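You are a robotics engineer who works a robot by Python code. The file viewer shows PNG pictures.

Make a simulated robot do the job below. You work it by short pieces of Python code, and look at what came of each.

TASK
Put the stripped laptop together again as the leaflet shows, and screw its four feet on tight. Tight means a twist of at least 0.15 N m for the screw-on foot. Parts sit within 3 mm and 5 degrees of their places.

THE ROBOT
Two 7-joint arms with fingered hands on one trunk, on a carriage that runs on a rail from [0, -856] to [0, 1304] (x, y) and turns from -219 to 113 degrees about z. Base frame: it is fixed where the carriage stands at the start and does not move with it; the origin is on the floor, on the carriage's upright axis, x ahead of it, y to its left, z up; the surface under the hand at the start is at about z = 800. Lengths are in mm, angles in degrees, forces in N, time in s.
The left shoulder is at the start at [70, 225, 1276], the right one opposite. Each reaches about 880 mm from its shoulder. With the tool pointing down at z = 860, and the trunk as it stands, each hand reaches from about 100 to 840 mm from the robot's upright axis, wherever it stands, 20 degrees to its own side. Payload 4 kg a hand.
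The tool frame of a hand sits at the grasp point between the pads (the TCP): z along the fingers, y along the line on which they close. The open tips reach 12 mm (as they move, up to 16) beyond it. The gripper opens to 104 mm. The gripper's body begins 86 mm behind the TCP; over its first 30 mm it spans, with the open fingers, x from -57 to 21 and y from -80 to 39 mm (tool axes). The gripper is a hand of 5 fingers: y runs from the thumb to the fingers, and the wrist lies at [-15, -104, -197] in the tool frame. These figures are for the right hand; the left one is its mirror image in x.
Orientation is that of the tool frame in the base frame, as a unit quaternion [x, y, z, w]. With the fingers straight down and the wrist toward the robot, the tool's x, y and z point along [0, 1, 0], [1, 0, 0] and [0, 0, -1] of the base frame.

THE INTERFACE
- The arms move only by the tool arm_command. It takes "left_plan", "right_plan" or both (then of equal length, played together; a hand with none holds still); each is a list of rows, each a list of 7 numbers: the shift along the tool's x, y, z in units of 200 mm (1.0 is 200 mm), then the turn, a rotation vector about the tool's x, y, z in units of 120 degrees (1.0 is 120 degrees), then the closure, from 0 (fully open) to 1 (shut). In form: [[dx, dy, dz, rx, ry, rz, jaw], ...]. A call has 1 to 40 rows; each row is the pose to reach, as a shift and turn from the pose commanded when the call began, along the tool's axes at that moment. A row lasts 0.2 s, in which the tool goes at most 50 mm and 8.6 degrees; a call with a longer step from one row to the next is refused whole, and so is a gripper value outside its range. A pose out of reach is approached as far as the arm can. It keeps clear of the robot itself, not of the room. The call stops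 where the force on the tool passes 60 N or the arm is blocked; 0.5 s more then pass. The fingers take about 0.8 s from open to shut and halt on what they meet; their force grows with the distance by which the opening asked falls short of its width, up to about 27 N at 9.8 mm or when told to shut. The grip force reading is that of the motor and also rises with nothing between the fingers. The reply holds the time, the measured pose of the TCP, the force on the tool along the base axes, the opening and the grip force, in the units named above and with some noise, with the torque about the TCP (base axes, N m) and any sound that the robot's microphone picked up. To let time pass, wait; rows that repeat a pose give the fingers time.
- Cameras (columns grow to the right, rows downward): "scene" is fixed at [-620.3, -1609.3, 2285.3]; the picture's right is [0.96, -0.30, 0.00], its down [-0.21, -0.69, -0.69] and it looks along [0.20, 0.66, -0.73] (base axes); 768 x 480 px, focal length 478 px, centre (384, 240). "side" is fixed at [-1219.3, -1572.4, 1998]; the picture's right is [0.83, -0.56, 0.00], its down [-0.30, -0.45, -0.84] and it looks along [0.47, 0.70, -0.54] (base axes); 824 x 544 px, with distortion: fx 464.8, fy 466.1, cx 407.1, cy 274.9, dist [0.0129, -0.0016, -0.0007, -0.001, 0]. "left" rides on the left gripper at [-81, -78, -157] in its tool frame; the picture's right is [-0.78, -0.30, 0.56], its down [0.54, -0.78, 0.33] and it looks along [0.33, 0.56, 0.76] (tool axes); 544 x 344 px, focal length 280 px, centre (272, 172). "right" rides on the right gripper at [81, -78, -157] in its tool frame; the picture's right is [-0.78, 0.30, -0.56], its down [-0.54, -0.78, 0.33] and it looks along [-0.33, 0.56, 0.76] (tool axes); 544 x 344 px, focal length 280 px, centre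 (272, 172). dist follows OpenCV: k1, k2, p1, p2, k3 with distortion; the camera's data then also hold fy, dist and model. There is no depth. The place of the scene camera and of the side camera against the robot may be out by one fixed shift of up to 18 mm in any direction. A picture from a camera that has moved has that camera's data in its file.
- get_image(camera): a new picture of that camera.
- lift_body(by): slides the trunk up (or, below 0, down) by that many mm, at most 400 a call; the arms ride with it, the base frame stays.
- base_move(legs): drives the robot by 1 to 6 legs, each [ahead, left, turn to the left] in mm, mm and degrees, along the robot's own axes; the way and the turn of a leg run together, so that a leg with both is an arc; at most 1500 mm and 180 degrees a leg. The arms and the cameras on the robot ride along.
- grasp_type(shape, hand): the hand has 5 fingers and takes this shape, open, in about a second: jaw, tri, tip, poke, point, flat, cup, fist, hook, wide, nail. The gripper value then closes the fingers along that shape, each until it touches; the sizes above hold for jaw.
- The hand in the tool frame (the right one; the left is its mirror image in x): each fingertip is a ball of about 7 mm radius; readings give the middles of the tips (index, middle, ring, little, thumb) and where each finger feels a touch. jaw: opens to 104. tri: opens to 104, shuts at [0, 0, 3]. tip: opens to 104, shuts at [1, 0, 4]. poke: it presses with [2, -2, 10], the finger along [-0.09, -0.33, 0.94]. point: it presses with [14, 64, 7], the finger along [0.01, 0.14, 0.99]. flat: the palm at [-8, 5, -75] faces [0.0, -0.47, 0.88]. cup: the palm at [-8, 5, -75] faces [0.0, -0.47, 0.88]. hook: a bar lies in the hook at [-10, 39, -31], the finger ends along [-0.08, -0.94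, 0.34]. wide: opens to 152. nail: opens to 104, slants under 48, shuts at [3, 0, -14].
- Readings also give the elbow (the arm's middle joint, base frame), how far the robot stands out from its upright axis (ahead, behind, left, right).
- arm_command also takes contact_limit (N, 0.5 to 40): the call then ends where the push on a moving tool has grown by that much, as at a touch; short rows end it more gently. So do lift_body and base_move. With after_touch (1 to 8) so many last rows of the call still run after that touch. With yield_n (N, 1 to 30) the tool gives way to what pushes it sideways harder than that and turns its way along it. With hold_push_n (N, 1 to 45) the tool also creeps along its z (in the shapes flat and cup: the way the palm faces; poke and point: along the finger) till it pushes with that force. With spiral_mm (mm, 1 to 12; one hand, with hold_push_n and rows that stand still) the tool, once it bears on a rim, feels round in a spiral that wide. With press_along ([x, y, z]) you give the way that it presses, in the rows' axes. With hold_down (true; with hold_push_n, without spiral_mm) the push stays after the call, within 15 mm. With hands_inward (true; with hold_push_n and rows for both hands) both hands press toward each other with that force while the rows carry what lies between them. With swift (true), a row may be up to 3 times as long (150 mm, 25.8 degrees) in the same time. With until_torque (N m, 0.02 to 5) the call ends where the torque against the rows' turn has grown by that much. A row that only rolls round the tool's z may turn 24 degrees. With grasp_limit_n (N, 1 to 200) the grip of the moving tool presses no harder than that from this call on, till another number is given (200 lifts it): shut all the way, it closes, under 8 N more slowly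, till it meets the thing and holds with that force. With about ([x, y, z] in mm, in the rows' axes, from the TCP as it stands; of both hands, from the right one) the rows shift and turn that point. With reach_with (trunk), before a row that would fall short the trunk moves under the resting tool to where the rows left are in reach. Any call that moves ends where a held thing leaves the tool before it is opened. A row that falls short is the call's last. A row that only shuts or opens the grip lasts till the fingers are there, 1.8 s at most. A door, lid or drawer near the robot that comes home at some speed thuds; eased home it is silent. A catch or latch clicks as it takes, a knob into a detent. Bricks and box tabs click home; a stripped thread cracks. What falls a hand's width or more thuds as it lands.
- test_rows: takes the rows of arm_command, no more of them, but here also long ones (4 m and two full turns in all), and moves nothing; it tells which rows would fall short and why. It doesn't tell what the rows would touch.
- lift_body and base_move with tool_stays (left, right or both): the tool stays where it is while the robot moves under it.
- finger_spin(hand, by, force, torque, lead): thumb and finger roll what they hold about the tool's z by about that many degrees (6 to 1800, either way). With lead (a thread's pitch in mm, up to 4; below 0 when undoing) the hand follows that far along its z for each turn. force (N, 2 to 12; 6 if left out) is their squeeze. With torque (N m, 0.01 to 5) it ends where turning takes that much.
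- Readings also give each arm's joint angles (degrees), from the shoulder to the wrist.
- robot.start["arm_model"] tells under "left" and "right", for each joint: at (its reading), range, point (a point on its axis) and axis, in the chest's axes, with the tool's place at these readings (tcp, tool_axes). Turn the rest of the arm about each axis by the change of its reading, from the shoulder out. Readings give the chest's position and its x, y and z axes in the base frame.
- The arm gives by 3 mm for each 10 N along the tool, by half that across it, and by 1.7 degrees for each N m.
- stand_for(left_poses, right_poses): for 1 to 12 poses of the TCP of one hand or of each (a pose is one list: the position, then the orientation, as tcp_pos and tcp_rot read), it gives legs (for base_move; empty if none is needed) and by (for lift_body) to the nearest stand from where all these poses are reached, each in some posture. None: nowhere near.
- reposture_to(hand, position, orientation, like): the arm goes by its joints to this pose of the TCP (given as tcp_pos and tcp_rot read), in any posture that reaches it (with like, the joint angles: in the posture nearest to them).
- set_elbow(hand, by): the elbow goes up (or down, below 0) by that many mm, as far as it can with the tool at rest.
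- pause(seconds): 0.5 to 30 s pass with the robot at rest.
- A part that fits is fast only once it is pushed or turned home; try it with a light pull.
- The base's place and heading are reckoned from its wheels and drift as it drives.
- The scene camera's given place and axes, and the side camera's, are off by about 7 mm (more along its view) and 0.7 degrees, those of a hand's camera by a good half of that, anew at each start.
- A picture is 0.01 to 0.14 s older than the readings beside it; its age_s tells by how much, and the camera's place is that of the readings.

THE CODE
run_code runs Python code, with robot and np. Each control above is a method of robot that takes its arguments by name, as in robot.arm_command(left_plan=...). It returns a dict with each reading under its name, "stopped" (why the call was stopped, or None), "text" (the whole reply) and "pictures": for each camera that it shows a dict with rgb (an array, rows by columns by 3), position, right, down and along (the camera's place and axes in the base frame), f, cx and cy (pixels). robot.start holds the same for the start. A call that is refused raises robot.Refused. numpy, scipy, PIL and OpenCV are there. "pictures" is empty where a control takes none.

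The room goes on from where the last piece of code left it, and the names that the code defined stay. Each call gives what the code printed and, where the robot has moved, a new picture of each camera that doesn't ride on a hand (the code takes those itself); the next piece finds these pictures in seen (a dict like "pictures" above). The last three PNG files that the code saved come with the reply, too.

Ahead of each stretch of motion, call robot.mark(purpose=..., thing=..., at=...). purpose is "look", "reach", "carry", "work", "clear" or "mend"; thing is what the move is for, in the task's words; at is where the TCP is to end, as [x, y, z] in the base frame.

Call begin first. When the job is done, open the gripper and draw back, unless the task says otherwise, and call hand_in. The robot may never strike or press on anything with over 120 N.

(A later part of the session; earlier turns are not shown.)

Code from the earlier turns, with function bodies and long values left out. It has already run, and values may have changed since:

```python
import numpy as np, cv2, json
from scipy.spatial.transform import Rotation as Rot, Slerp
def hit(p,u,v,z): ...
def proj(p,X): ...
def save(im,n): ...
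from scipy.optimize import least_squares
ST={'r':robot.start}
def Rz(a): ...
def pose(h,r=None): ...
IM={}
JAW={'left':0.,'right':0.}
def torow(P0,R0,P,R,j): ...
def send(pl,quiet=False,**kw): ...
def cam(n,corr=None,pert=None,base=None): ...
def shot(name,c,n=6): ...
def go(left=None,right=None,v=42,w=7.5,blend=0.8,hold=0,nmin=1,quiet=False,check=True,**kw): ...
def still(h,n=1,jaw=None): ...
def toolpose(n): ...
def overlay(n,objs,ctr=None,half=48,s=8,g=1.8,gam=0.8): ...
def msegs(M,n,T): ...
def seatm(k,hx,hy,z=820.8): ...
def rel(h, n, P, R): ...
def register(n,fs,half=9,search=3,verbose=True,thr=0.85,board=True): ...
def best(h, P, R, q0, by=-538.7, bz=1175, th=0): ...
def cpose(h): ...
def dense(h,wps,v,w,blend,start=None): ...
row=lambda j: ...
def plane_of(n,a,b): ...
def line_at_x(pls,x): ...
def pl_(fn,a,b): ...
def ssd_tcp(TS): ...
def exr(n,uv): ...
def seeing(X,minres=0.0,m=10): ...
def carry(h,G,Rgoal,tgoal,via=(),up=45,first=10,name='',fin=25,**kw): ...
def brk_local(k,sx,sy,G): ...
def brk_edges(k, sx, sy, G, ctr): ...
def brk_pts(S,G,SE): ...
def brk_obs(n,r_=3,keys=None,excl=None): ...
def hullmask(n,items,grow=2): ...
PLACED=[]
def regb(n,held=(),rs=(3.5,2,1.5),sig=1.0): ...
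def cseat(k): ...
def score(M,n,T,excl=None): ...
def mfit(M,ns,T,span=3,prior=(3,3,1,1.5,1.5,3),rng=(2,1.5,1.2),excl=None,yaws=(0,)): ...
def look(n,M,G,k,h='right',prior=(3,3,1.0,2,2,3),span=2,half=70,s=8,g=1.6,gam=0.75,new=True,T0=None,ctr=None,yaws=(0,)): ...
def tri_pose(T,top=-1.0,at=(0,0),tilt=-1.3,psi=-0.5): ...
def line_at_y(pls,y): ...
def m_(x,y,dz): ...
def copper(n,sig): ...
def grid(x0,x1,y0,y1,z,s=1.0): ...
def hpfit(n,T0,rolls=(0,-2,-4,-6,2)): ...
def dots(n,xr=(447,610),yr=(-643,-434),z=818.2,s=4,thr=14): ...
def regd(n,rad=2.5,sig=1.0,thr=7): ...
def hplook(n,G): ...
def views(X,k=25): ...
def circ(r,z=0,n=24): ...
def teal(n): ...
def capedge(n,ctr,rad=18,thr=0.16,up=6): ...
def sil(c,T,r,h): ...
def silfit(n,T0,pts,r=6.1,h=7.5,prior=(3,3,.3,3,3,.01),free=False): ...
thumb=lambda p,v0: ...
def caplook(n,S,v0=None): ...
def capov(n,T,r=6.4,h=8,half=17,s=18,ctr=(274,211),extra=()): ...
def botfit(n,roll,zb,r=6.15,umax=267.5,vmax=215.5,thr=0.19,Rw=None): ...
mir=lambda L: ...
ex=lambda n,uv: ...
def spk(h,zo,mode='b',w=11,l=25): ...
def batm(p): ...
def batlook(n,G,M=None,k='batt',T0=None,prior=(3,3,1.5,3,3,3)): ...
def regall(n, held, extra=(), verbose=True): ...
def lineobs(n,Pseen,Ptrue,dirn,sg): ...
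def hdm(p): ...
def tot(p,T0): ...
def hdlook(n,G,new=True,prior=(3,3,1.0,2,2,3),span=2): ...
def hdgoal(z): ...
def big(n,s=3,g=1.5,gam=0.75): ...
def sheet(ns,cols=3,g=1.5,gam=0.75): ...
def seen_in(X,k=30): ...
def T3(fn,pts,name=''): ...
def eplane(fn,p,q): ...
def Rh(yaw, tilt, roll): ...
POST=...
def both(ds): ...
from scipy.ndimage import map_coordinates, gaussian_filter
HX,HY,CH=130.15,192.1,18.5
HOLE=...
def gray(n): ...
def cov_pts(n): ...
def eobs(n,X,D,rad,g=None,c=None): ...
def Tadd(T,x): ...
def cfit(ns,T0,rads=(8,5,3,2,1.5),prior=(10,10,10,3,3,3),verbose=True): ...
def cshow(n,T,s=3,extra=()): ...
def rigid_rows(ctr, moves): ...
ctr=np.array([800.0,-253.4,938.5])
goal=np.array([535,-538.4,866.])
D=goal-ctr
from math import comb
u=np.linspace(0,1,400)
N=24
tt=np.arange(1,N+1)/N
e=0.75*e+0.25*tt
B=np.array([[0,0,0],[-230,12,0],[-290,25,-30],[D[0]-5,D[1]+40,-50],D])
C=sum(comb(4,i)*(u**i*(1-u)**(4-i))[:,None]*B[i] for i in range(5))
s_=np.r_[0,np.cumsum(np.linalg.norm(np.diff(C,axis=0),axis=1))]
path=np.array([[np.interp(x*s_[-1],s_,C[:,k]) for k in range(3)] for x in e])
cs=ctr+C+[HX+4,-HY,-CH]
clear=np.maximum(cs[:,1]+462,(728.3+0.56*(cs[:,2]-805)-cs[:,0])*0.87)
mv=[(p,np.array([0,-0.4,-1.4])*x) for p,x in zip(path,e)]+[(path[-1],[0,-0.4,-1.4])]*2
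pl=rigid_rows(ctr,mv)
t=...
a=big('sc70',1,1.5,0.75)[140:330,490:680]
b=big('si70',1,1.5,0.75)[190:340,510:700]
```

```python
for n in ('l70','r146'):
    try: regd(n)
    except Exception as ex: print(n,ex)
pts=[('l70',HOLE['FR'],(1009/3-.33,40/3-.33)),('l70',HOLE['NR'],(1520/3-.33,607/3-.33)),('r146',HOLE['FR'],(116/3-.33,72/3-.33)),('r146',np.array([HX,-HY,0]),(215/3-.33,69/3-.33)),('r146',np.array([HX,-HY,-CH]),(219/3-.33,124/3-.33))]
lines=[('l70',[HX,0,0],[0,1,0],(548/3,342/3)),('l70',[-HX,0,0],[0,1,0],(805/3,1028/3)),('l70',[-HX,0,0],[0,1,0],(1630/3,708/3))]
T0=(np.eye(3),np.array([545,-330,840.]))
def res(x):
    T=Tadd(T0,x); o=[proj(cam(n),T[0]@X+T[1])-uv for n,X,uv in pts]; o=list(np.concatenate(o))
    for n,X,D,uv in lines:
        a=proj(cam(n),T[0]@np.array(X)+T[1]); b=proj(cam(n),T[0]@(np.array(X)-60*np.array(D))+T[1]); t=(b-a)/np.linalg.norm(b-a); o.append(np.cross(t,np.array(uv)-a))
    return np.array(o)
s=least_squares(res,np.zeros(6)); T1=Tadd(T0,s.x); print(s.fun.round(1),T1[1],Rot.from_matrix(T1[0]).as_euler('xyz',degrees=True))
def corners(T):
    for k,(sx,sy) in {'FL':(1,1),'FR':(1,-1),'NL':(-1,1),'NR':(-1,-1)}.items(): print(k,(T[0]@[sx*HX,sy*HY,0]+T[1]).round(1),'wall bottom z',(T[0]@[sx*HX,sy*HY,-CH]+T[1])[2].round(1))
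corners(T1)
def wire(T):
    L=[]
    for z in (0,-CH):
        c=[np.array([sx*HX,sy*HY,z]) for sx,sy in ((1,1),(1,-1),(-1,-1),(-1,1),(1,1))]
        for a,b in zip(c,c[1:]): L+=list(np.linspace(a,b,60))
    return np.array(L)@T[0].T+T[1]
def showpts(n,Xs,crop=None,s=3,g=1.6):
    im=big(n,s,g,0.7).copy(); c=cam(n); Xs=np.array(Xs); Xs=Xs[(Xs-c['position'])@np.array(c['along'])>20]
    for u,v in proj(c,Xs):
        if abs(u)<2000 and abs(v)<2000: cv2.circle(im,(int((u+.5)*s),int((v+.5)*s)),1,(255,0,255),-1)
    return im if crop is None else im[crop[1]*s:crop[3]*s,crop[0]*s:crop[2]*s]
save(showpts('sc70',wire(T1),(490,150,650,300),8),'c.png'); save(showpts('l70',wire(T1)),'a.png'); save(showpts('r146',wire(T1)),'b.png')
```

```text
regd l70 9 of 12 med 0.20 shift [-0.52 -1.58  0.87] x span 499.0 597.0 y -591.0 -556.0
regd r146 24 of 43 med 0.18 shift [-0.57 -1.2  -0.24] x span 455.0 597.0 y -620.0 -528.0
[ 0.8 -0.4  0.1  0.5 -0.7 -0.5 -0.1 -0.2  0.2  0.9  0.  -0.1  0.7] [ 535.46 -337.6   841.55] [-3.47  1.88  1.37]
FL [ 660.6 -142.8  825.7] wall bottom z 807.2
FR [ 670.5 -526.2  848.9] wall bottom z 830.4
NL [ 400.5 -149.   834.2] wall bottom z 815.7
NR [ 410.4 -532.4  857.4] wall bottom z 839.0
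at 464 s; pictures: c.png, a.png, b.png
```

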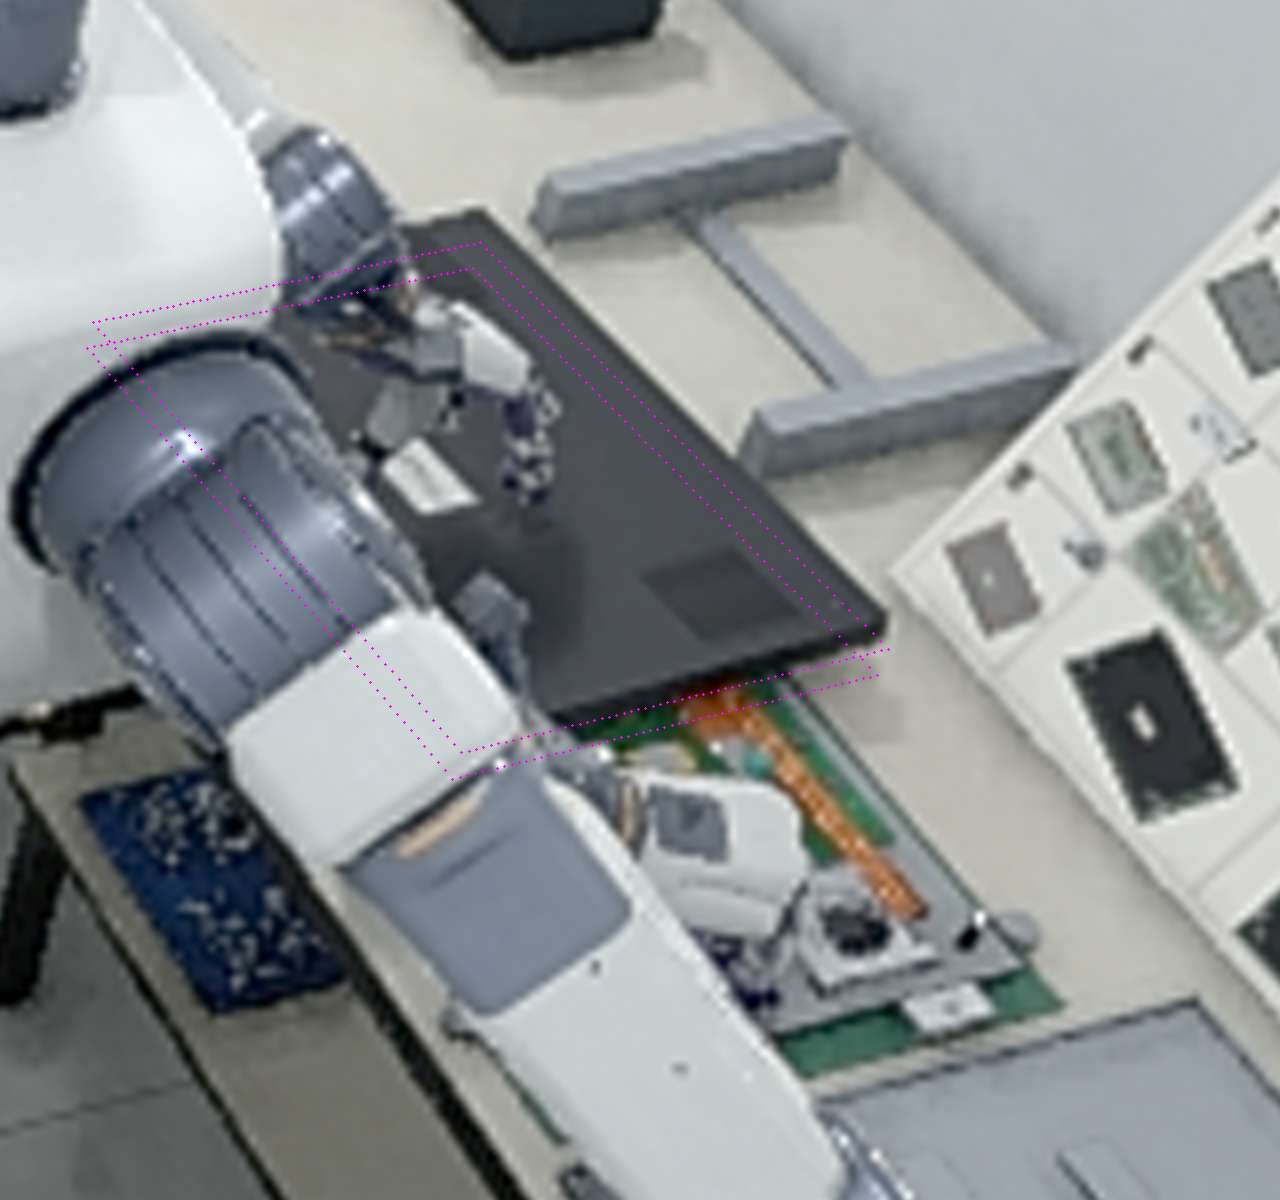

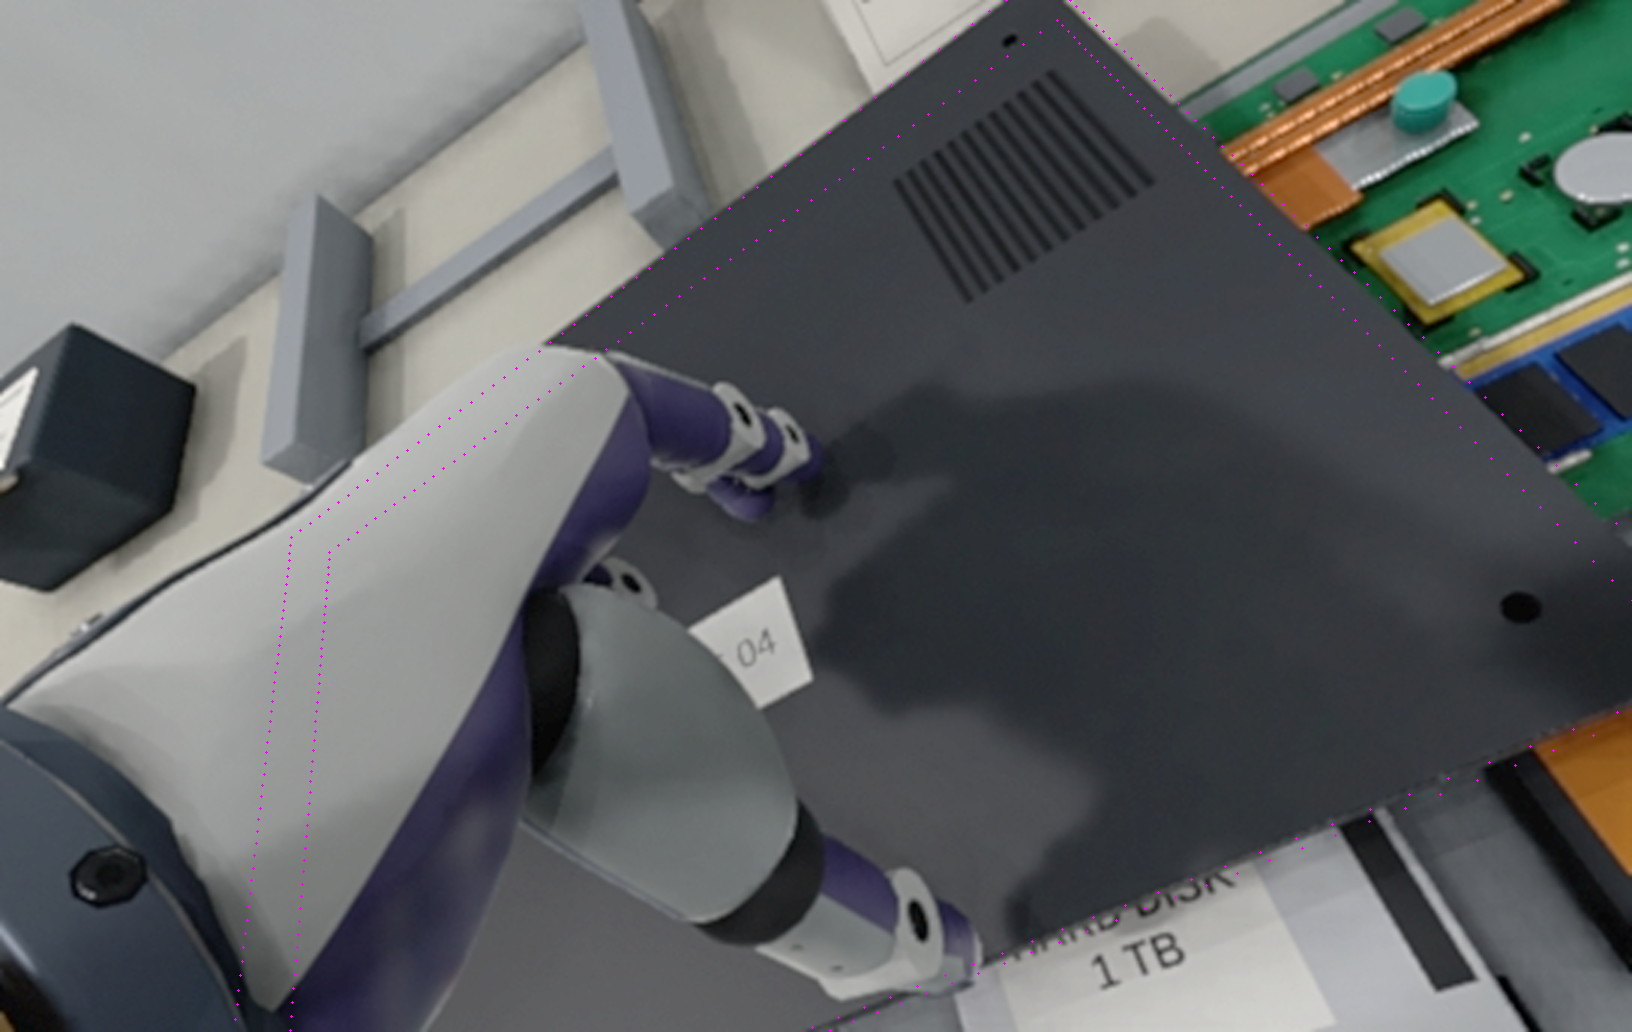

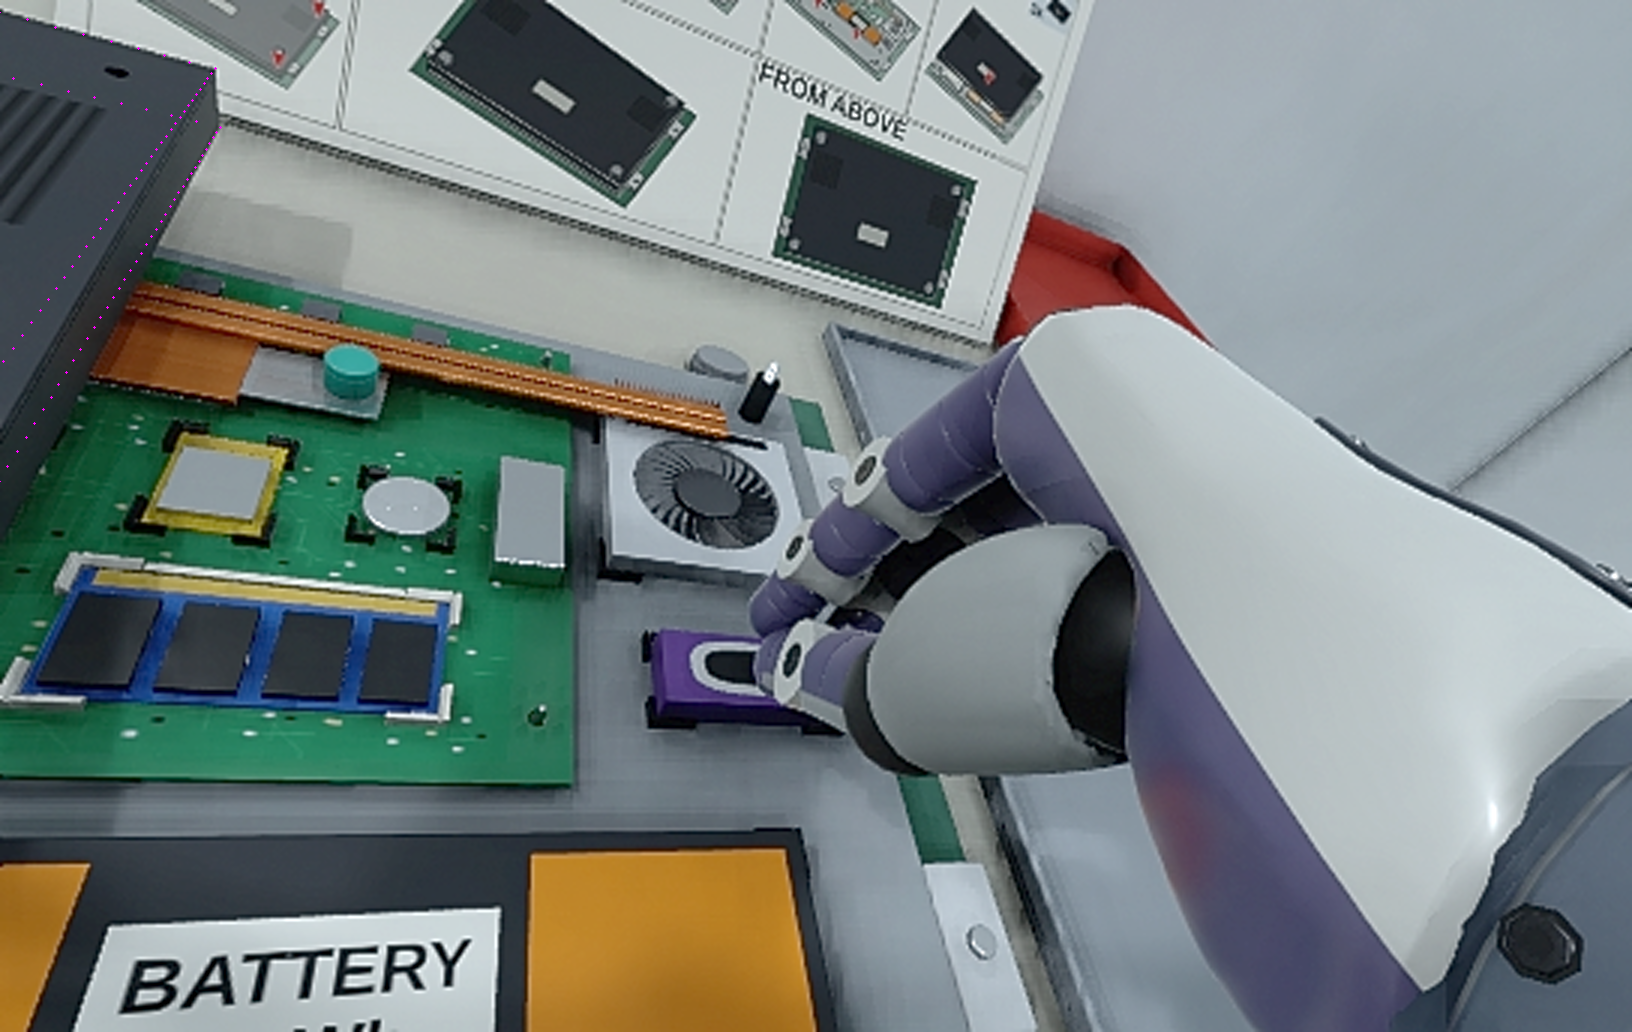

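```python
print((ctr+path[10:17]).round())
# visible parts against their seats
obs_l=[(msegs(M,'l70',T),T) for M,T in PLACED]; obs_r=[(msegs(M,'r146',T),T) for M,T in PLACED]
save(overlay('l70',obs_l,np.array([400,-480,820.]),75,8,2.0,0.7),'a.png'); save(overlay('r146',obs_r,np.array([480,-640,820.]),150,4,2.0,0.7),'b.png')
print('board stand',[hit(cam('l61'),u,v,812).round().tolist() for u,v in ((302,181),(417,104),(464,156),(327,233))])
print('others',[hit(cam('l61'),u,v,812).round().tolist() for u,v in ((338,307),(372,290),(382,308),(345,323),(444,261),(501,236),(513,249),(454,275))])
bz=1265
for nm,h,R_,q0,Ps in [('L24','left',Rh(24,15,6),[80,60,-95,100,50,-50,50],([530,-135,826],[500,-240,860],[489,-336,828]))]+[('R%d'%y,'right',Rh(y,10,-10),[45,40,-85,110,10,-70,90],([540,-540,846],[500,-640,860],[489,-741,828])) for y in (-24,0,15)]:
    print(nm,[best(h,P,R_,np.array(q0,float),-538.7,bz) for P in Ps])
```

```text
[[ 582. -276.  921.]
 [ 563. -297.  916.]
 [ 549. -321.  910.]
 [ 540. -348.  905.]
 [ 535. -375.  900.]
 [ 532. -401.  895.]
 [ 531. -427.  891.]]
board stand [[571.0, -105.0, 812.0], [573.0, -243.0, 812.0], [505.0, -242.0, 812.0], [505.0, -106.0, 812.0]]
others [[441.0, -87.0, 812.0], [443.0, -122.0, 812.0], [428.0, -122.0, 812.0], [428.0, -87.0, 812.0], [441.0, -183.0, 812.0], [441.0, -225.0, 812.0], [430.0, -225.0, 812.0], [430.0, -183.0, 812.0]]
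L24 [(42, 0.0, [47, 71, -88, 102, 1, -41, 113]), (26, 0.0, [50, 66, -91, 118, 1, -62, 114]), (28, 0.0, [45, 50, -90, 116, -4, -76, 116])]
R-24 [(29, 0.0, [55, 18, -90, 97, 11, -86, 115]), (30, 0.0, [50, 37, -87, 114, 8, -85, 112]), (28, 0.0, [39, 52, -79, 116, 4, -71, 108])]
R0 [(43, 0.0, [49, 25, -84, 101, 5, -69, 91]), (28, 0.0, [46, 44, -83, 116, 4, -66, 91]), (29, 0.0, [41, 58, -83, 115, 0, -50, 94])]
R15 [(43, 0.0, [51, 29, -87, 101, 7, -57, 81]), (28, 0.0, [48, 47, -86, 116, 5, -52, 81]), (31, 0.0, [44, 61, -86, 113, 0, -36, 83])]
at 464 s; pictures: a.png, b.png
```

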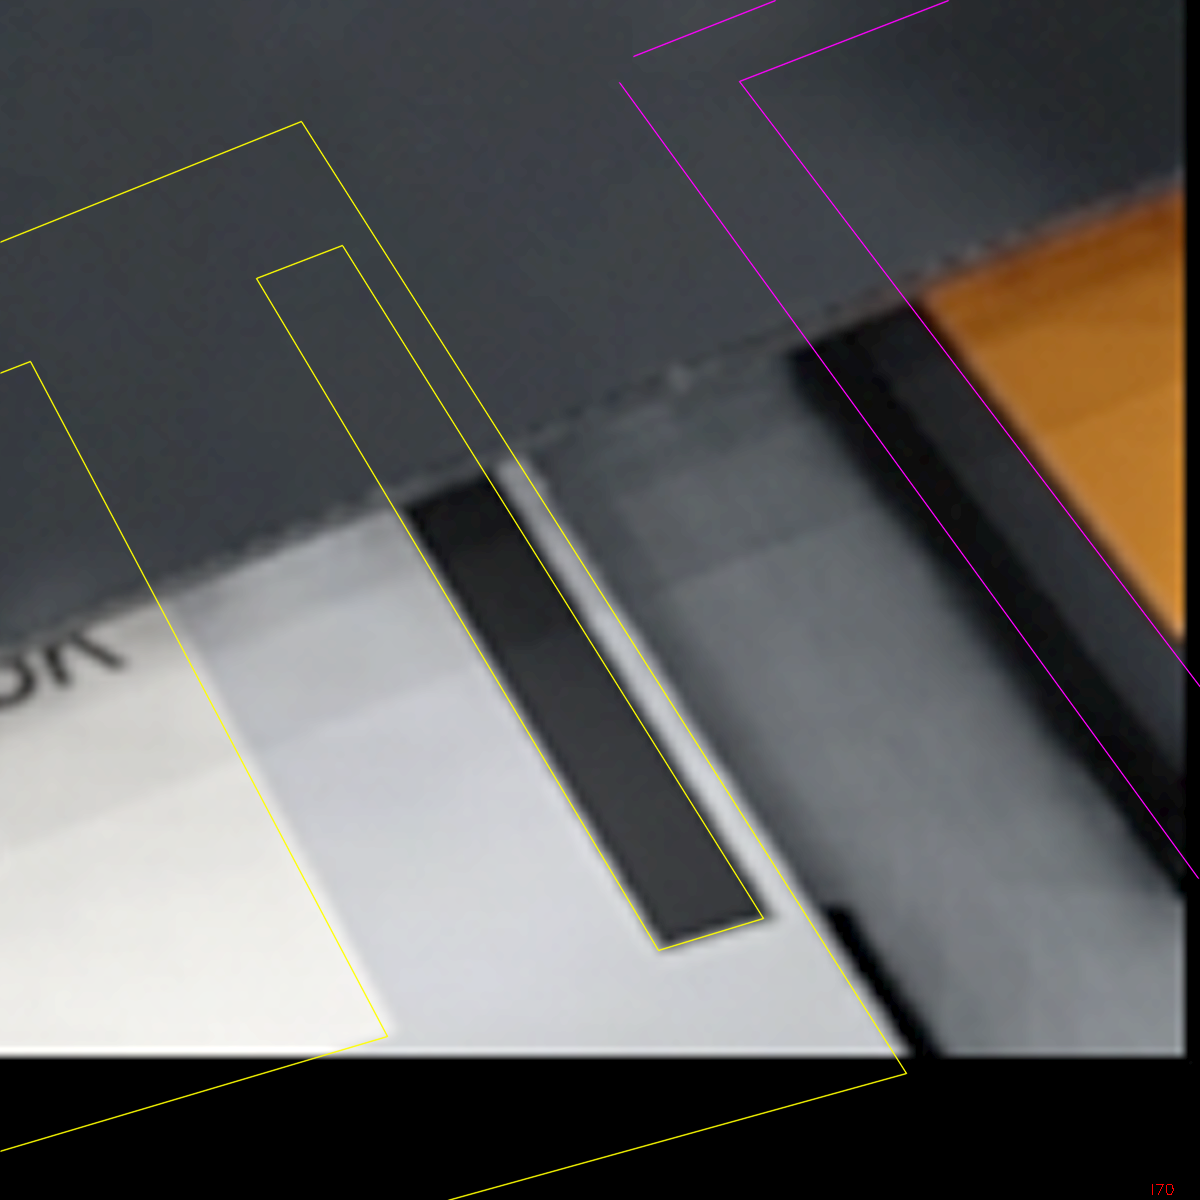

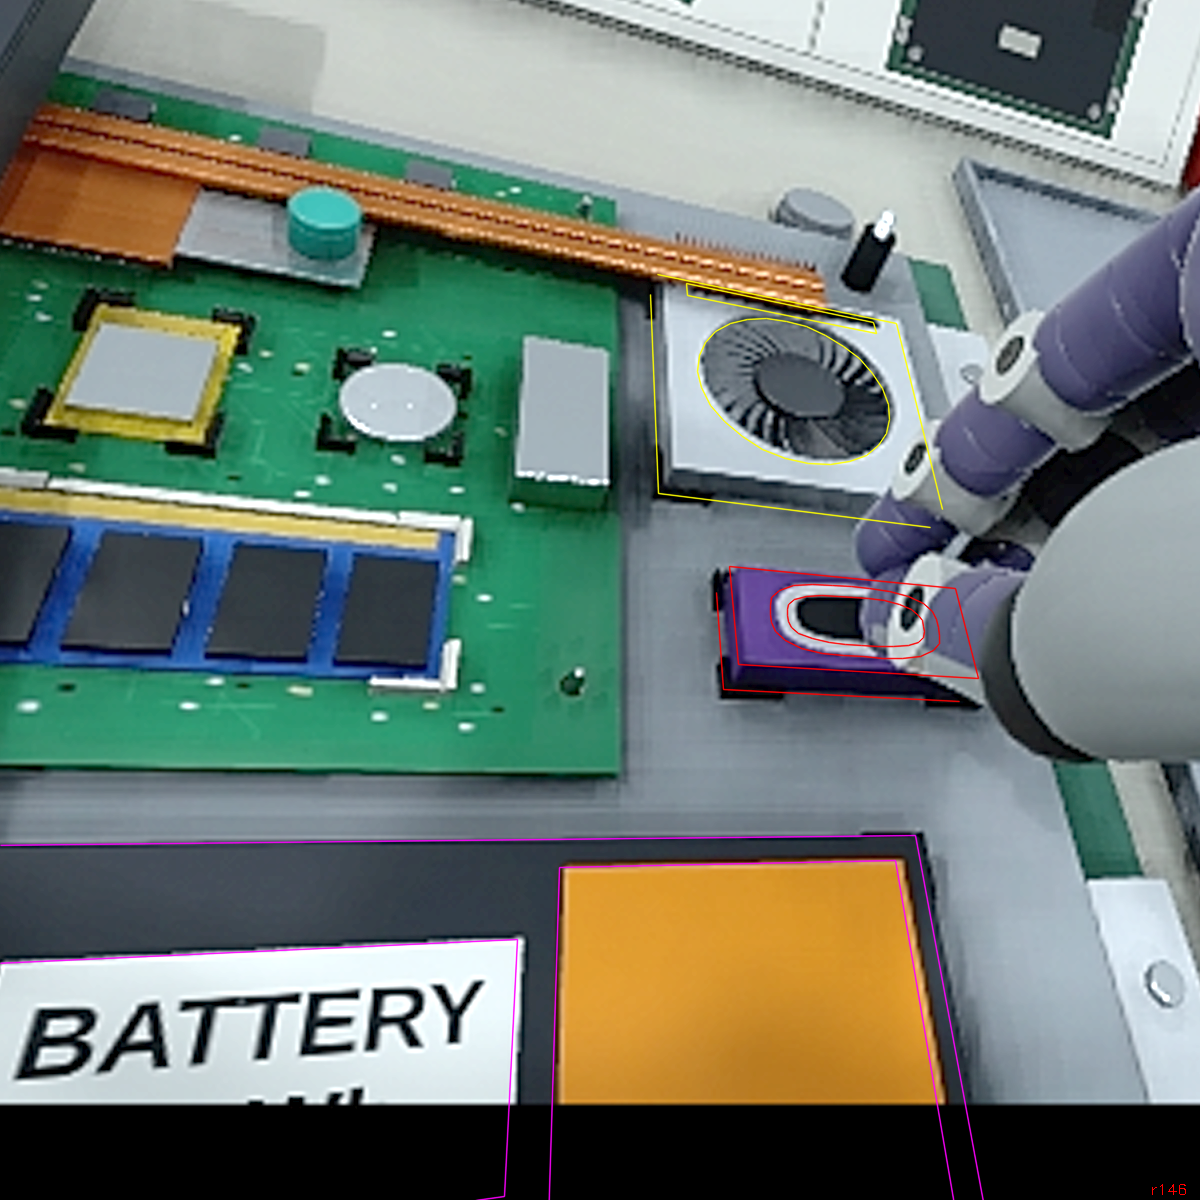

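```python
def grip2(T,gap=0.0):
    Rc,tc=T
    RLc=Rh(4.0,0,8); RRc=Rh(0,8,-10)
    lb=np.array([[0,-59,1.7],[-8.5,59,3.5]])
    Pl=np.array([1.5,HY+7+gap,-7.5])-RLc@lb.mean(0); Pr=np.array([0,-HY-7-gap,-7.5])-RRc@np.array([5.5,6.5,3.5])
    return (Rc@Pl+tc,Rc@RLc),(Rc@Pr+tc,Rc@RRc)
(PL,RL),(PR,RR)=grip2(T1,5); print(PL,PR)
Pl0,Rl0=pose('left'); Pr0,Rr0=pose('right')
HL=PL+[0,2,28]; HR=PR+[0,-1,22]
WL=[(Pl0+[3,10,14],Rl0,0.0,25),(HL+[-5,-40,25],RL,0.0),(HL,RL,0.0,25)]
WR=[(Pr0+[15,25,14],Rr0,1.0,25),(HR+[-10,-25,8],RR,1.0),(HR,RR,1.0,25)]
robot.mark(purpose='mend',thing='cover',at=PL.tolist())
r=go(left=WL,right=WR,hold=1)
print(r['left_fingertips'],r['right_fingertips'])
shot('l71','left',3); shot('r147','right',3)
try: regd('r147')
except Exception as ex: print(ex)
Tl=cfit(['l71'],T1); Tr=cfit(['r147'],T1)
save(cshow('l71',Tl),'a.png'); save(cshow('r147',Tr),'b.png')
```

```text
[ 531.11 -129.7   823.4 ] [ 533.77 -547.64  848.55]
t=466.5 stopped=None
 left [ 531.1 -128.6  853. ] yaw 5.0 tilt 11.5 F [-0.3, -0.8, -0.5] T [0.03, 0.01, -0.03] gap 94.1 grip 0.1 q [68, 74, -101, 94, 61, -24, 48]
 right [ 534.7 -548.8  871.7] yaw 0.2 tilt 9.2 F [0.9, -0.3, -0.5] T [0.0, 0.05, -0.04] gap 0.0 grip 4.7 q [55, 26, -87, 104, 14, -74, 88]
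  | left joints allow a turn about the tool's z of: [0.0, -170.0]
  | right joints allow a turn about the tool's z of: [110.0, -70.0]
[[-8.7, 59.0, 3.7], [8.4, 58.6, 4.0], [24.8, -6.5, -55.5], [36.0, -8.4, -62.3], [0.0, -59.1, 1.7]] [[5.3, 6.7, 3.4], [-10.6, 4.8, 3.8], [-28.0, 2.7, -0.2], [-41.9, 6.2, -12.0], [-0.6, -2.2, 2.8]]
regd r147 10 of 19 med 0.16 shift [ 0.29 -0.6  -0.56] x span 499.0 537.0 y -620.0 -540.0
cfit ['l71'] t [ 537.82 -338.09  838.52] rpy [-2.34  0.82  2.34] med 0.08 71
cfit ['r147'] t [ 535.86 -338.53  840.75] rpy [-2.69  0.7   2.01] med 0.11 76
at 468 s; pictures: scene, side, a.png, b.png
```

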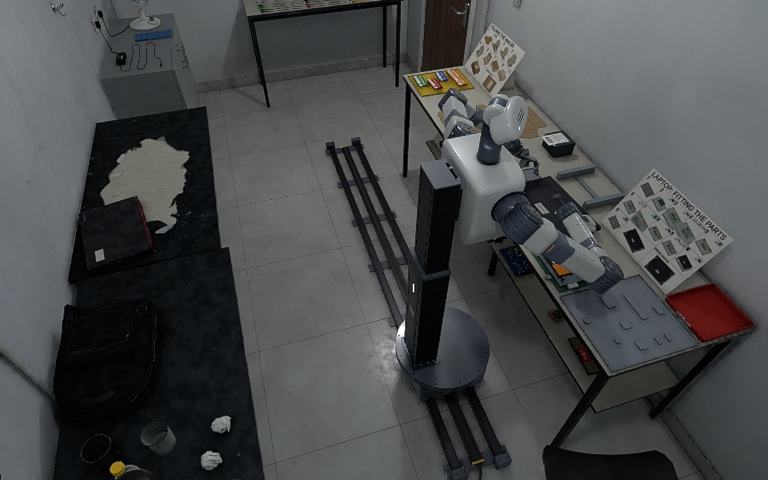

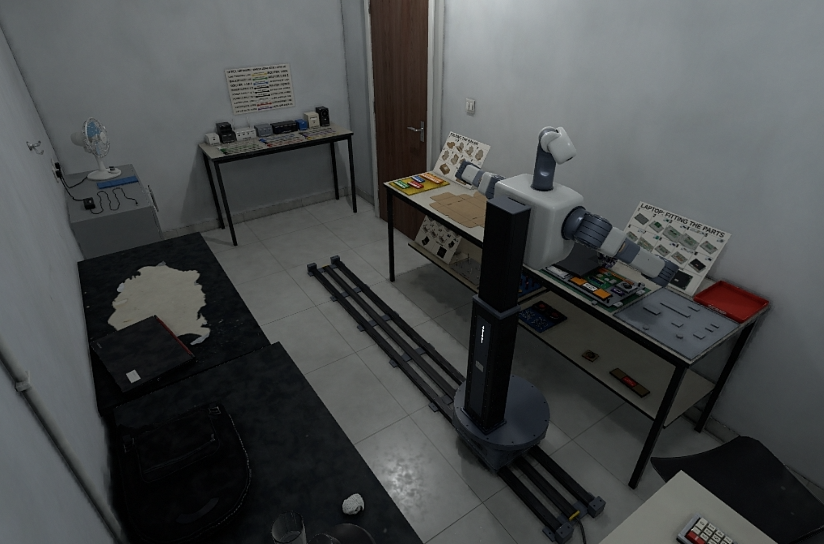

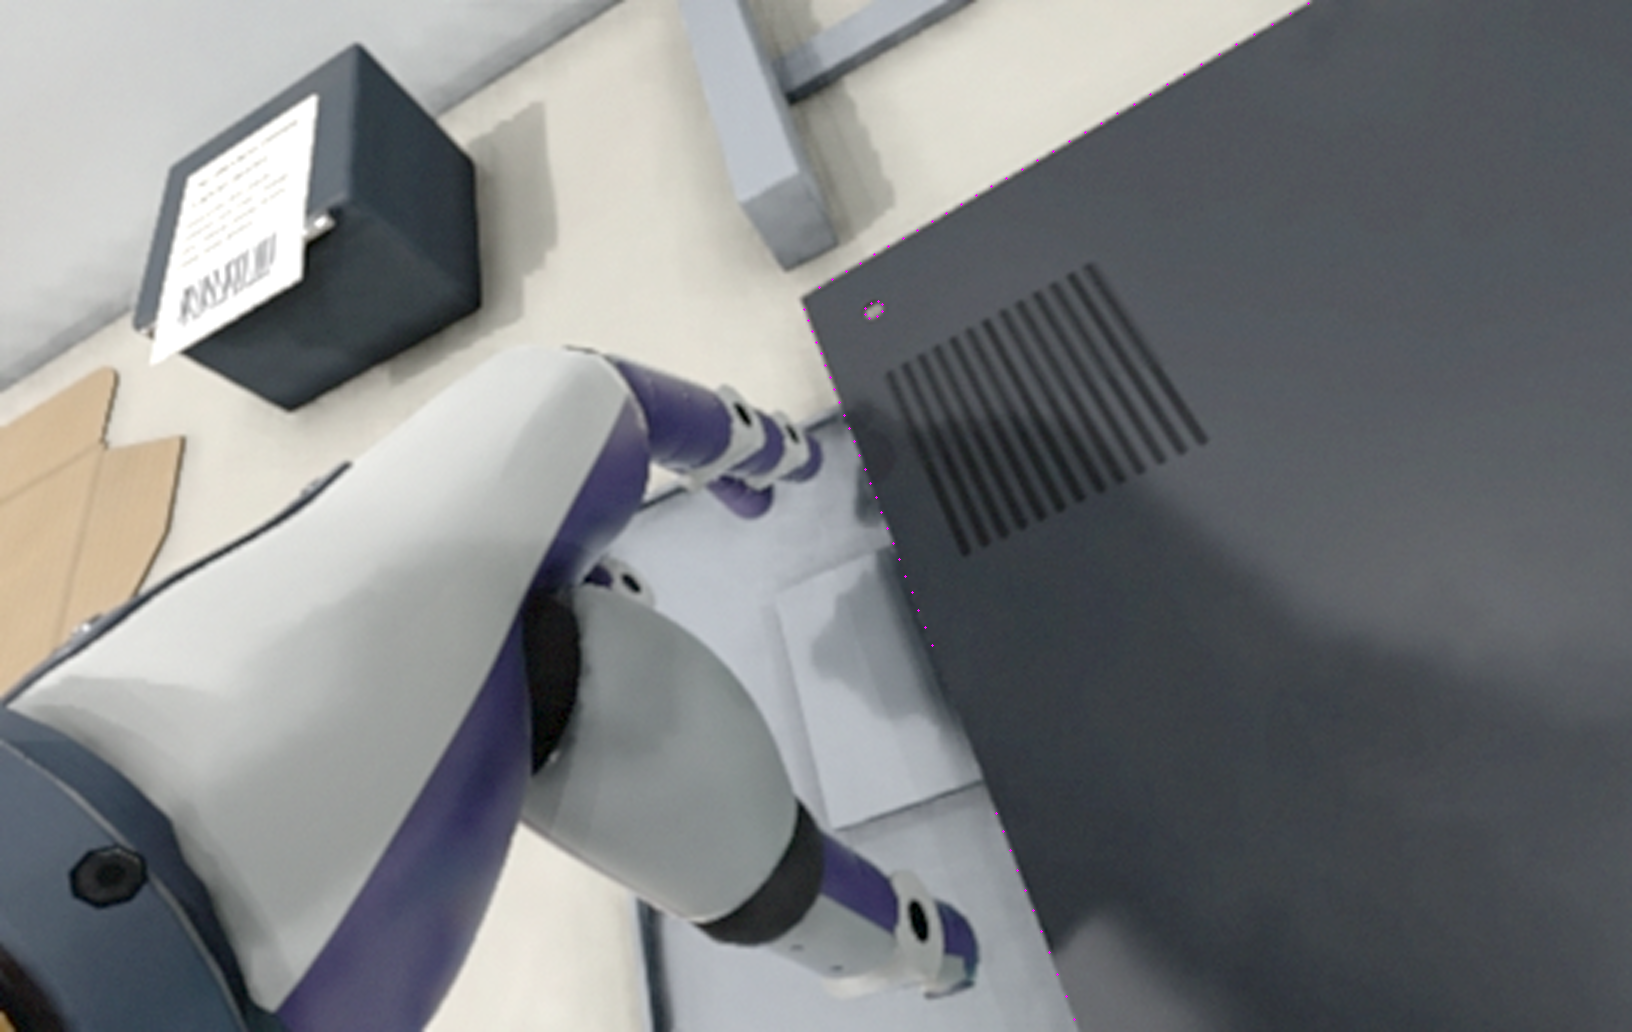

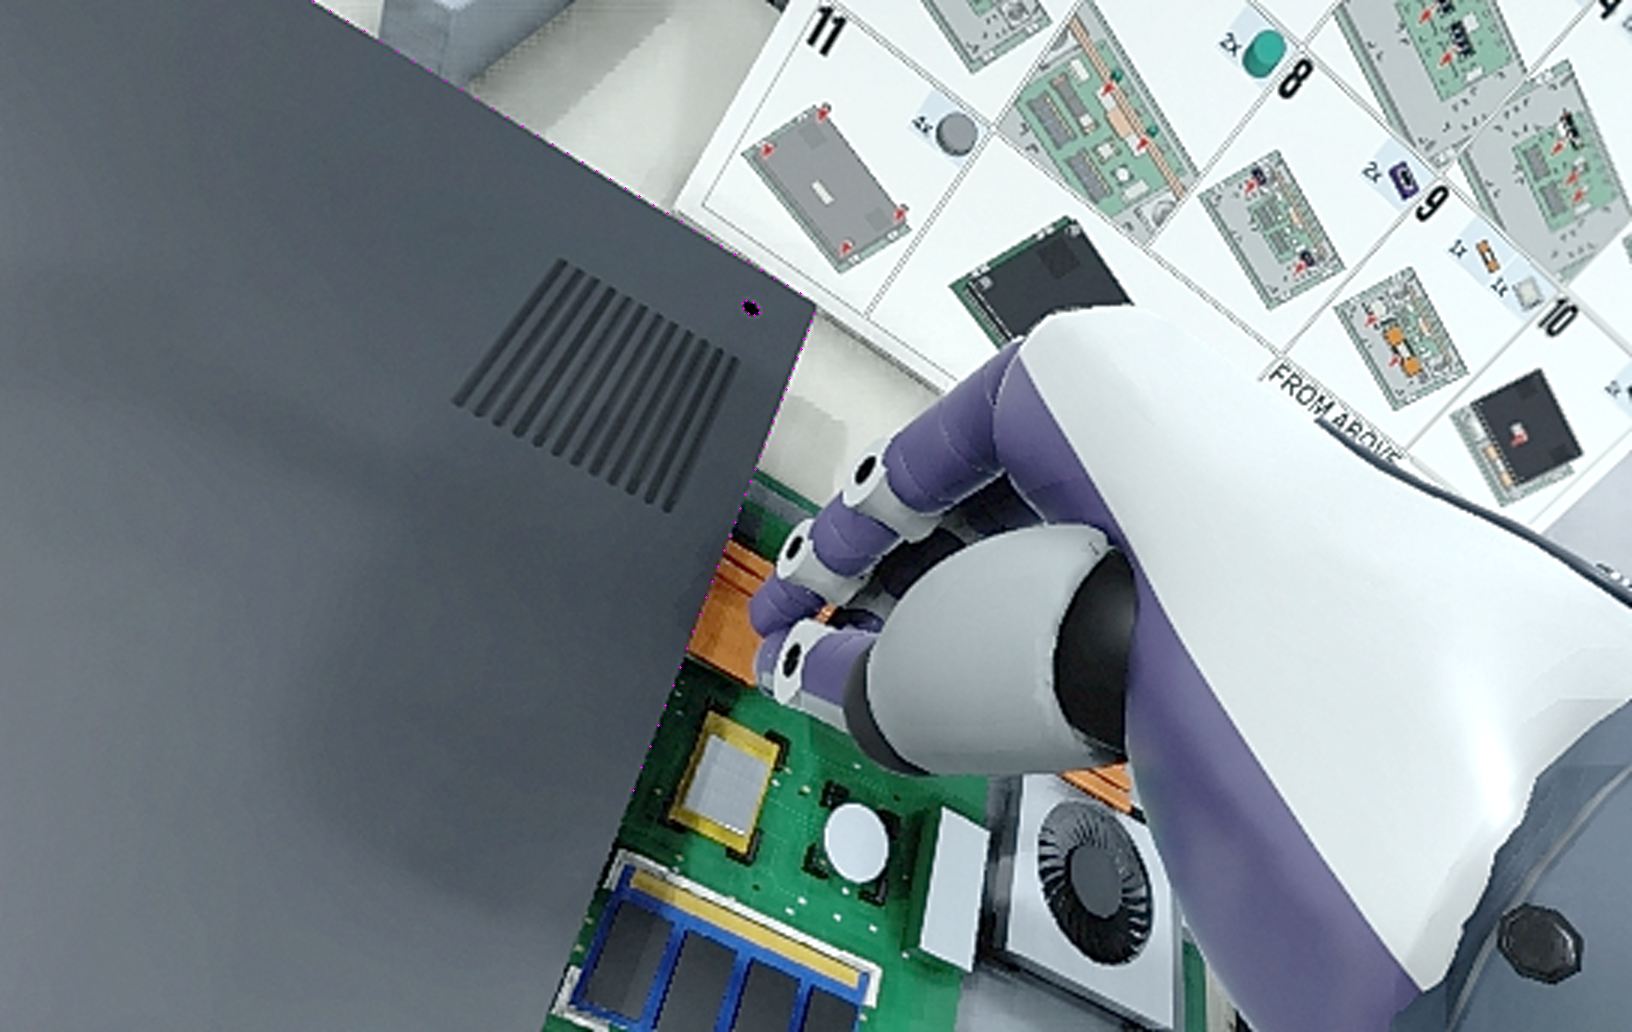

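```python
def rect(n,T,x0,x1,y0,y1,s=6):
    xs=np.arange(x0,x1,1/s); ys=np.arange(y0,y1,1/s); Xg,Yg=np.meshgrid(xs,ys,indexing='ij'); P=np.stack([Xg,Yg,0*Xg],-1).reshape(-1,3)@T[0].T+T[1]
    uv=proj(cam(n),P); g=(IM[n]['rgb'].astype(float)).mean(2); return map_coordinates(g,[uv[:,1],uv[:,0]],order=3,mode='nearest').reshape(Xg.shape),xs,ys
Ta=cfit(['l63'],(Rz(0.15),np.array([802.3,-256.1,841.4]))); Tb=cfit(['r140'],(Rz(0.15),np.array([802.3,-256.1,841.4])))
ims=[]
for n,T,y0,y1 in (('l63',Ta,100,192),('r140',Tb,-192,-100)):
    A,xs,ys=rect(n,T,20,125,y0,y1); ims.append(np.clip((A-A.min())/(np.percentile(A,90)-A.min())*200,0,255).astype(np.uint8))
    pr=A[(xs>50)&(xs<85)].mean(0); from scipy.signal import find_peaks
    pk_,_=find_peaks(-pr,prominence=2); print(n,ys[pk_].round(1))
    px=A[:,pk_[1:-1]].mean(1); d=np.gradient(gaussian_filter(px,2)); m=xs<112; print(' ends',xs[m][d[m].argmin()].round(1),xs[m][d[m].argmax()].round(1))
save(np.hstack(ims),'a.png')
```

```text
cfit ['l63'] t [ 803.04 -255.58  840.29] rpy [-0.21 -0.14  0.17] med 0.08 121
cfit ['r140'] t [ 801.16 -255.85  841.84] rpy [-0.    0.08  0.19] med 0.12 135
l63 [114.8 119.8 124.8 130.  135.  140.  145.2 150.2 155.3 160.3 165.3 170.3 175.7 190.5]
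 ends 24.7 87.5
r140 [-190.8 -174.3 -169.5 -164.  -159.  -154.  -148.8 -144.2 -138.8 -134.3 -128.8 -123.5 -119. ]
 ends 24.2 87.3
at 468 s; pictures: a.png
```

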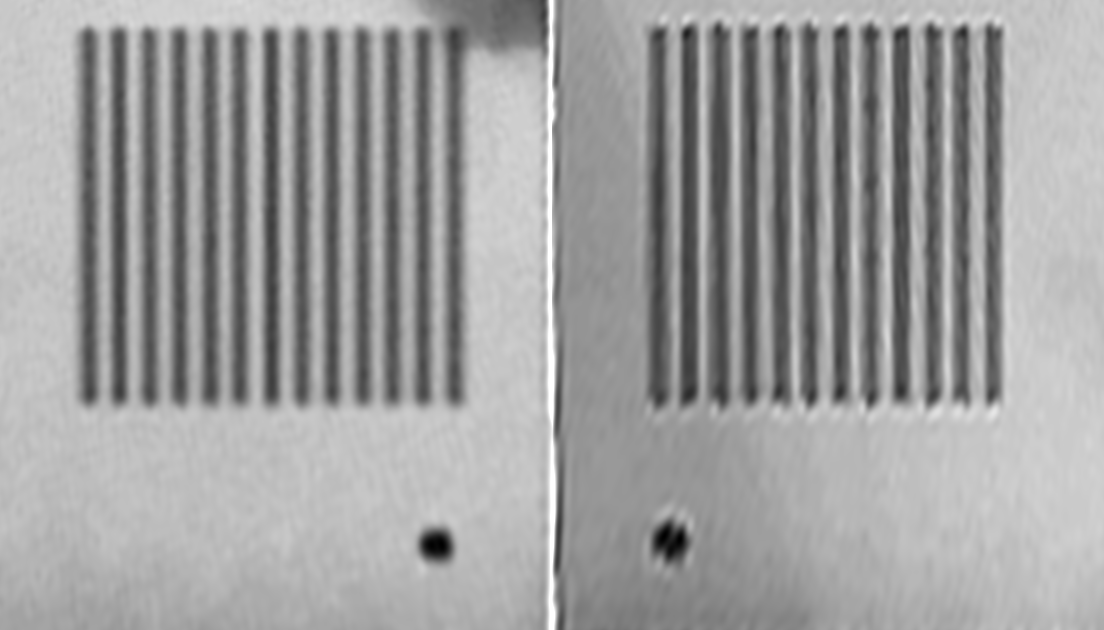

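```python
_cov0=cov_pts
def cov_pts(n):
    X,D,K=_cov0(n); s=1 if IM[n]['cam']=='left' else -1
    ys=114.8+5.06*np.arange(13) if s>0 else -174.3+5.05*np.arange(12); S=[]
    for y in ys:
        for x in (24.6,87.45): S.append(([x,y,0],[0,1,0],'v'))
    for x in np.arange(28,86,6):
        S.append(([x,ys[0]-1.3,0],[1,0,0],'hv')); S.append(([x,ys[-1]+1.3,0],[1,0,0],'hv'))
    return np.vstack([X,[a[0] for a in S]]),np.vstack([D,[a[1] for a in S]]),np.r_[K,[a[2] for a in S]]
Tl=cfit(['l71'],Tl,rads=(4,3,2,1.5,1.2)); Tr=cfit(['r147'],Tr,rads=(4,3,2,1.5,1.2)); Tj=cfit(['l71','r147'],Tr,rads=(4,3,2,1.5))
corners(Tl); corners(Tr)
save(cshow('l71',Tl)[150:700,700:1350],'a.png'); save(cshow('r147',Tr)[150:700,350:1000],'b.png')
for h,n,T,i in (('left','l71',Tl,0),('right','r147',Tr,1)):
    Pc,Rc=toolpose(n); P,R=pose(h); Pg,Rg=grip2(T,3.5)[i]; print(h,(Pg-Pc).round(1),np.degrees(Rot.from_matrix(Rg@Rc.T).as_rotvec()).round(1),[(Pg+Rg@np.array(t)).round(1).tolist() for t in ST['r'][h+'_fingertips']])
```

```text
cfit ['l71'] t [ 535.88 -337.92  837.82] rpy [-2.57 -0.35  2.17] med 0.06 115
cfit ['r147'] t [ 533.41 -338.8   840.44] rpy [-2.61 -0.18  2.2 ] med 0.08 118
cfit ['l71', 'r147'] t [ 533.63 -338.6   840.99] rpy [-2.52  0.06  2.12] med 0.13 232
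FL [ 658.7 -141.2  830. ] wall bottom z 811.5
FR [ 673.2 -524.8  847.2] wall bottom z 828.7
NL [ 398.6 -151.1  828.4] wall bottom z 809.9
NR [ 413.1 -534.6  845.6] wall bottom z 827.2
FL [ 656.1 -142.   832.1] wall bottom z 813.6
FR [ 670.8 -525.6  849.6] wall bottom z 831.1
NL [ 396.  -152.   831.3] wall bottom z 812.8
NR [ 410.7 -535.6  848.8] wall bottom z 830.3
left [ -1.8  -4.3 -29. ] [ 0.8 -2.1  1. ] [[589.0, -134.2, 820.6], [586.8, -117.6, 817.2], [519.5, -97.6, 873.1], [516.4, -85.6, 877.7], [470.6, -137.9, 821.8]]
right [  1.3   2.  -28.8] [ 1.  -1.8  0.9] [[541.4, -541.6, 842.3], [540.2, -557.3, 839.6], [538.2, -575.1, 841.0], [540.6, -590.4, 851.3], [532.7, -547.7, 840.9]]
at 468 s; pictures: a.png, b.png
```

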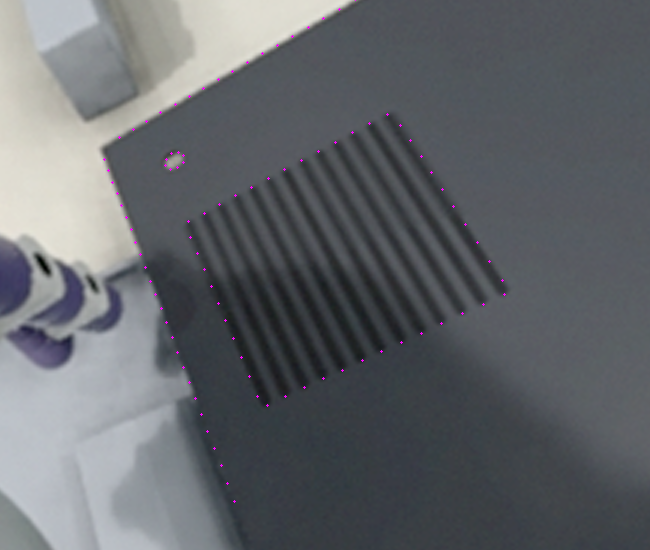

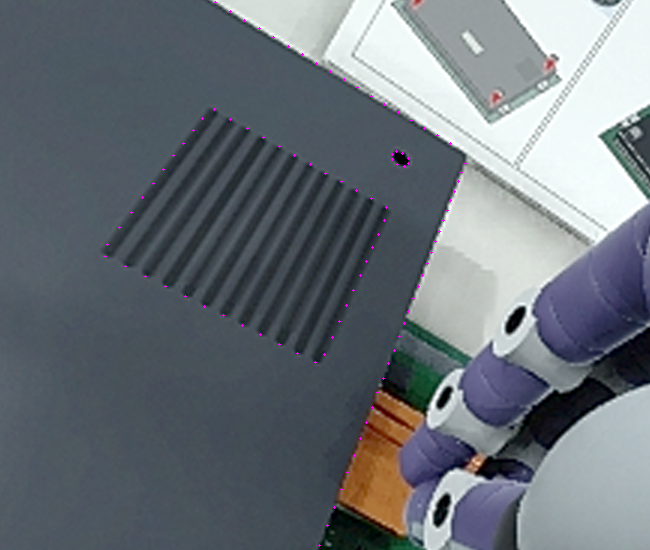

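```python
W={}
for h,n,T,i in (('left','l71',Tl,0),('right','r147',Tr,1)):
    Pc,Rc=toolpose(n); P,R=pose(h); Pg,Rg=grip2(T,3.0)[i]; Pn=P+Pg-Pc+[0,0,0.3]; Rn=Rg@Rc.T@R
    W[h]=[(Pn+[0,2 if i==0 else -2,12],Rn,JAW[h],5),(Pn,Rn,JAW[h],4)]
robot.mark(purpose='mend',thing='cover',at=W['left'][-1][0].tolist())
r=go(**W,contact_limit=3); print(r.get('left_touch'),r.get('right_touch'))
if r['stopped'] is None:
    r=send({**still('left',16),**still('right',16)},hold_push_n=10,hands_inward=True)
    print(r['left_fingertips'],r['right_fingertips'])
shot('l72','left',1); shot('r148','right',1)
save(np.vstack([big('l72',2),big('r148',2)]),'a.png')
```

```text
t=470.5 stopped=None
 left [ 528.3 -133.4  822.1] yaw 6.1 tilt 11.1 F [-0.5, 0.1, -0.6] T [0.0, -0.05, 0.0] gap 94.1 grip 0.0 q [61, 72, -98, 92, 47, -21, 61]
 right [ 535.  -546.2  841.5] yaw 0.9 tilt 10.9 F [-1.0, 0.0, -1.0] T [0.0, -0.01, 0.0] gap 0.0 grip 4.2 q [52, 26, -88, 101, 9, -69, 90]
  | left joints allow a turn about the tool's z of: [0.0, -170.0]
  | right joints allow a turn about the tool's z of: [110.0, -360.0]
None None
t=474.4 stopped=None
 left [ 528.4 -137.5  823. ] yaw 6.6 tilt 10.7 F [0.9, 8.9, -0.2] T [0.0, -0.01, 0.04] gap 91.9 grip 0.0 q [60, 71, -97, 94, 45, -23, 63]
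 right [ 536.9 -541.5  842.3] yaw 0.5 tilt 10.7 F [0.7, -9.5, 1.8] T [-0.03, -0.04, -0.1] gap 0.0 grip 4.0 q [52, 25, -87, 100, 8, -70, 90]
  | left_mean force: [-0.52, 9.32, 0.14]
  | left_touch: [[-13.5, 50.0, 5.5], -, -, -, [-6.2, -58.1, 1.8]]
  | right_mean force: [0.39, -9.02, 1.17]
  | right_touch: [[7.9, 6.0, 6.8], -, -, -, -]
  | left joints allow a turn about the tool's z of: [10.0, -170.0]
  | right joints allow a turn about the tool's z of: [120.0, -360.0]
[[-7.9, 49.5, 4.7], [8.4, 58.6, 4.0], [24.8, -6.5, -55.5], [36.0, -8.4, -62.3], [-0.4, -58.4, 0.8]] [[5.0, 6.4, 3.8], [-10.6, 4.0, 4.8], [-28.0, 2.7, -0.2], [-41.9, 6.2, -12.0], [-0.5, -3.4, 3.5]]
at 475 s; pictures: scene, side, a.png
```

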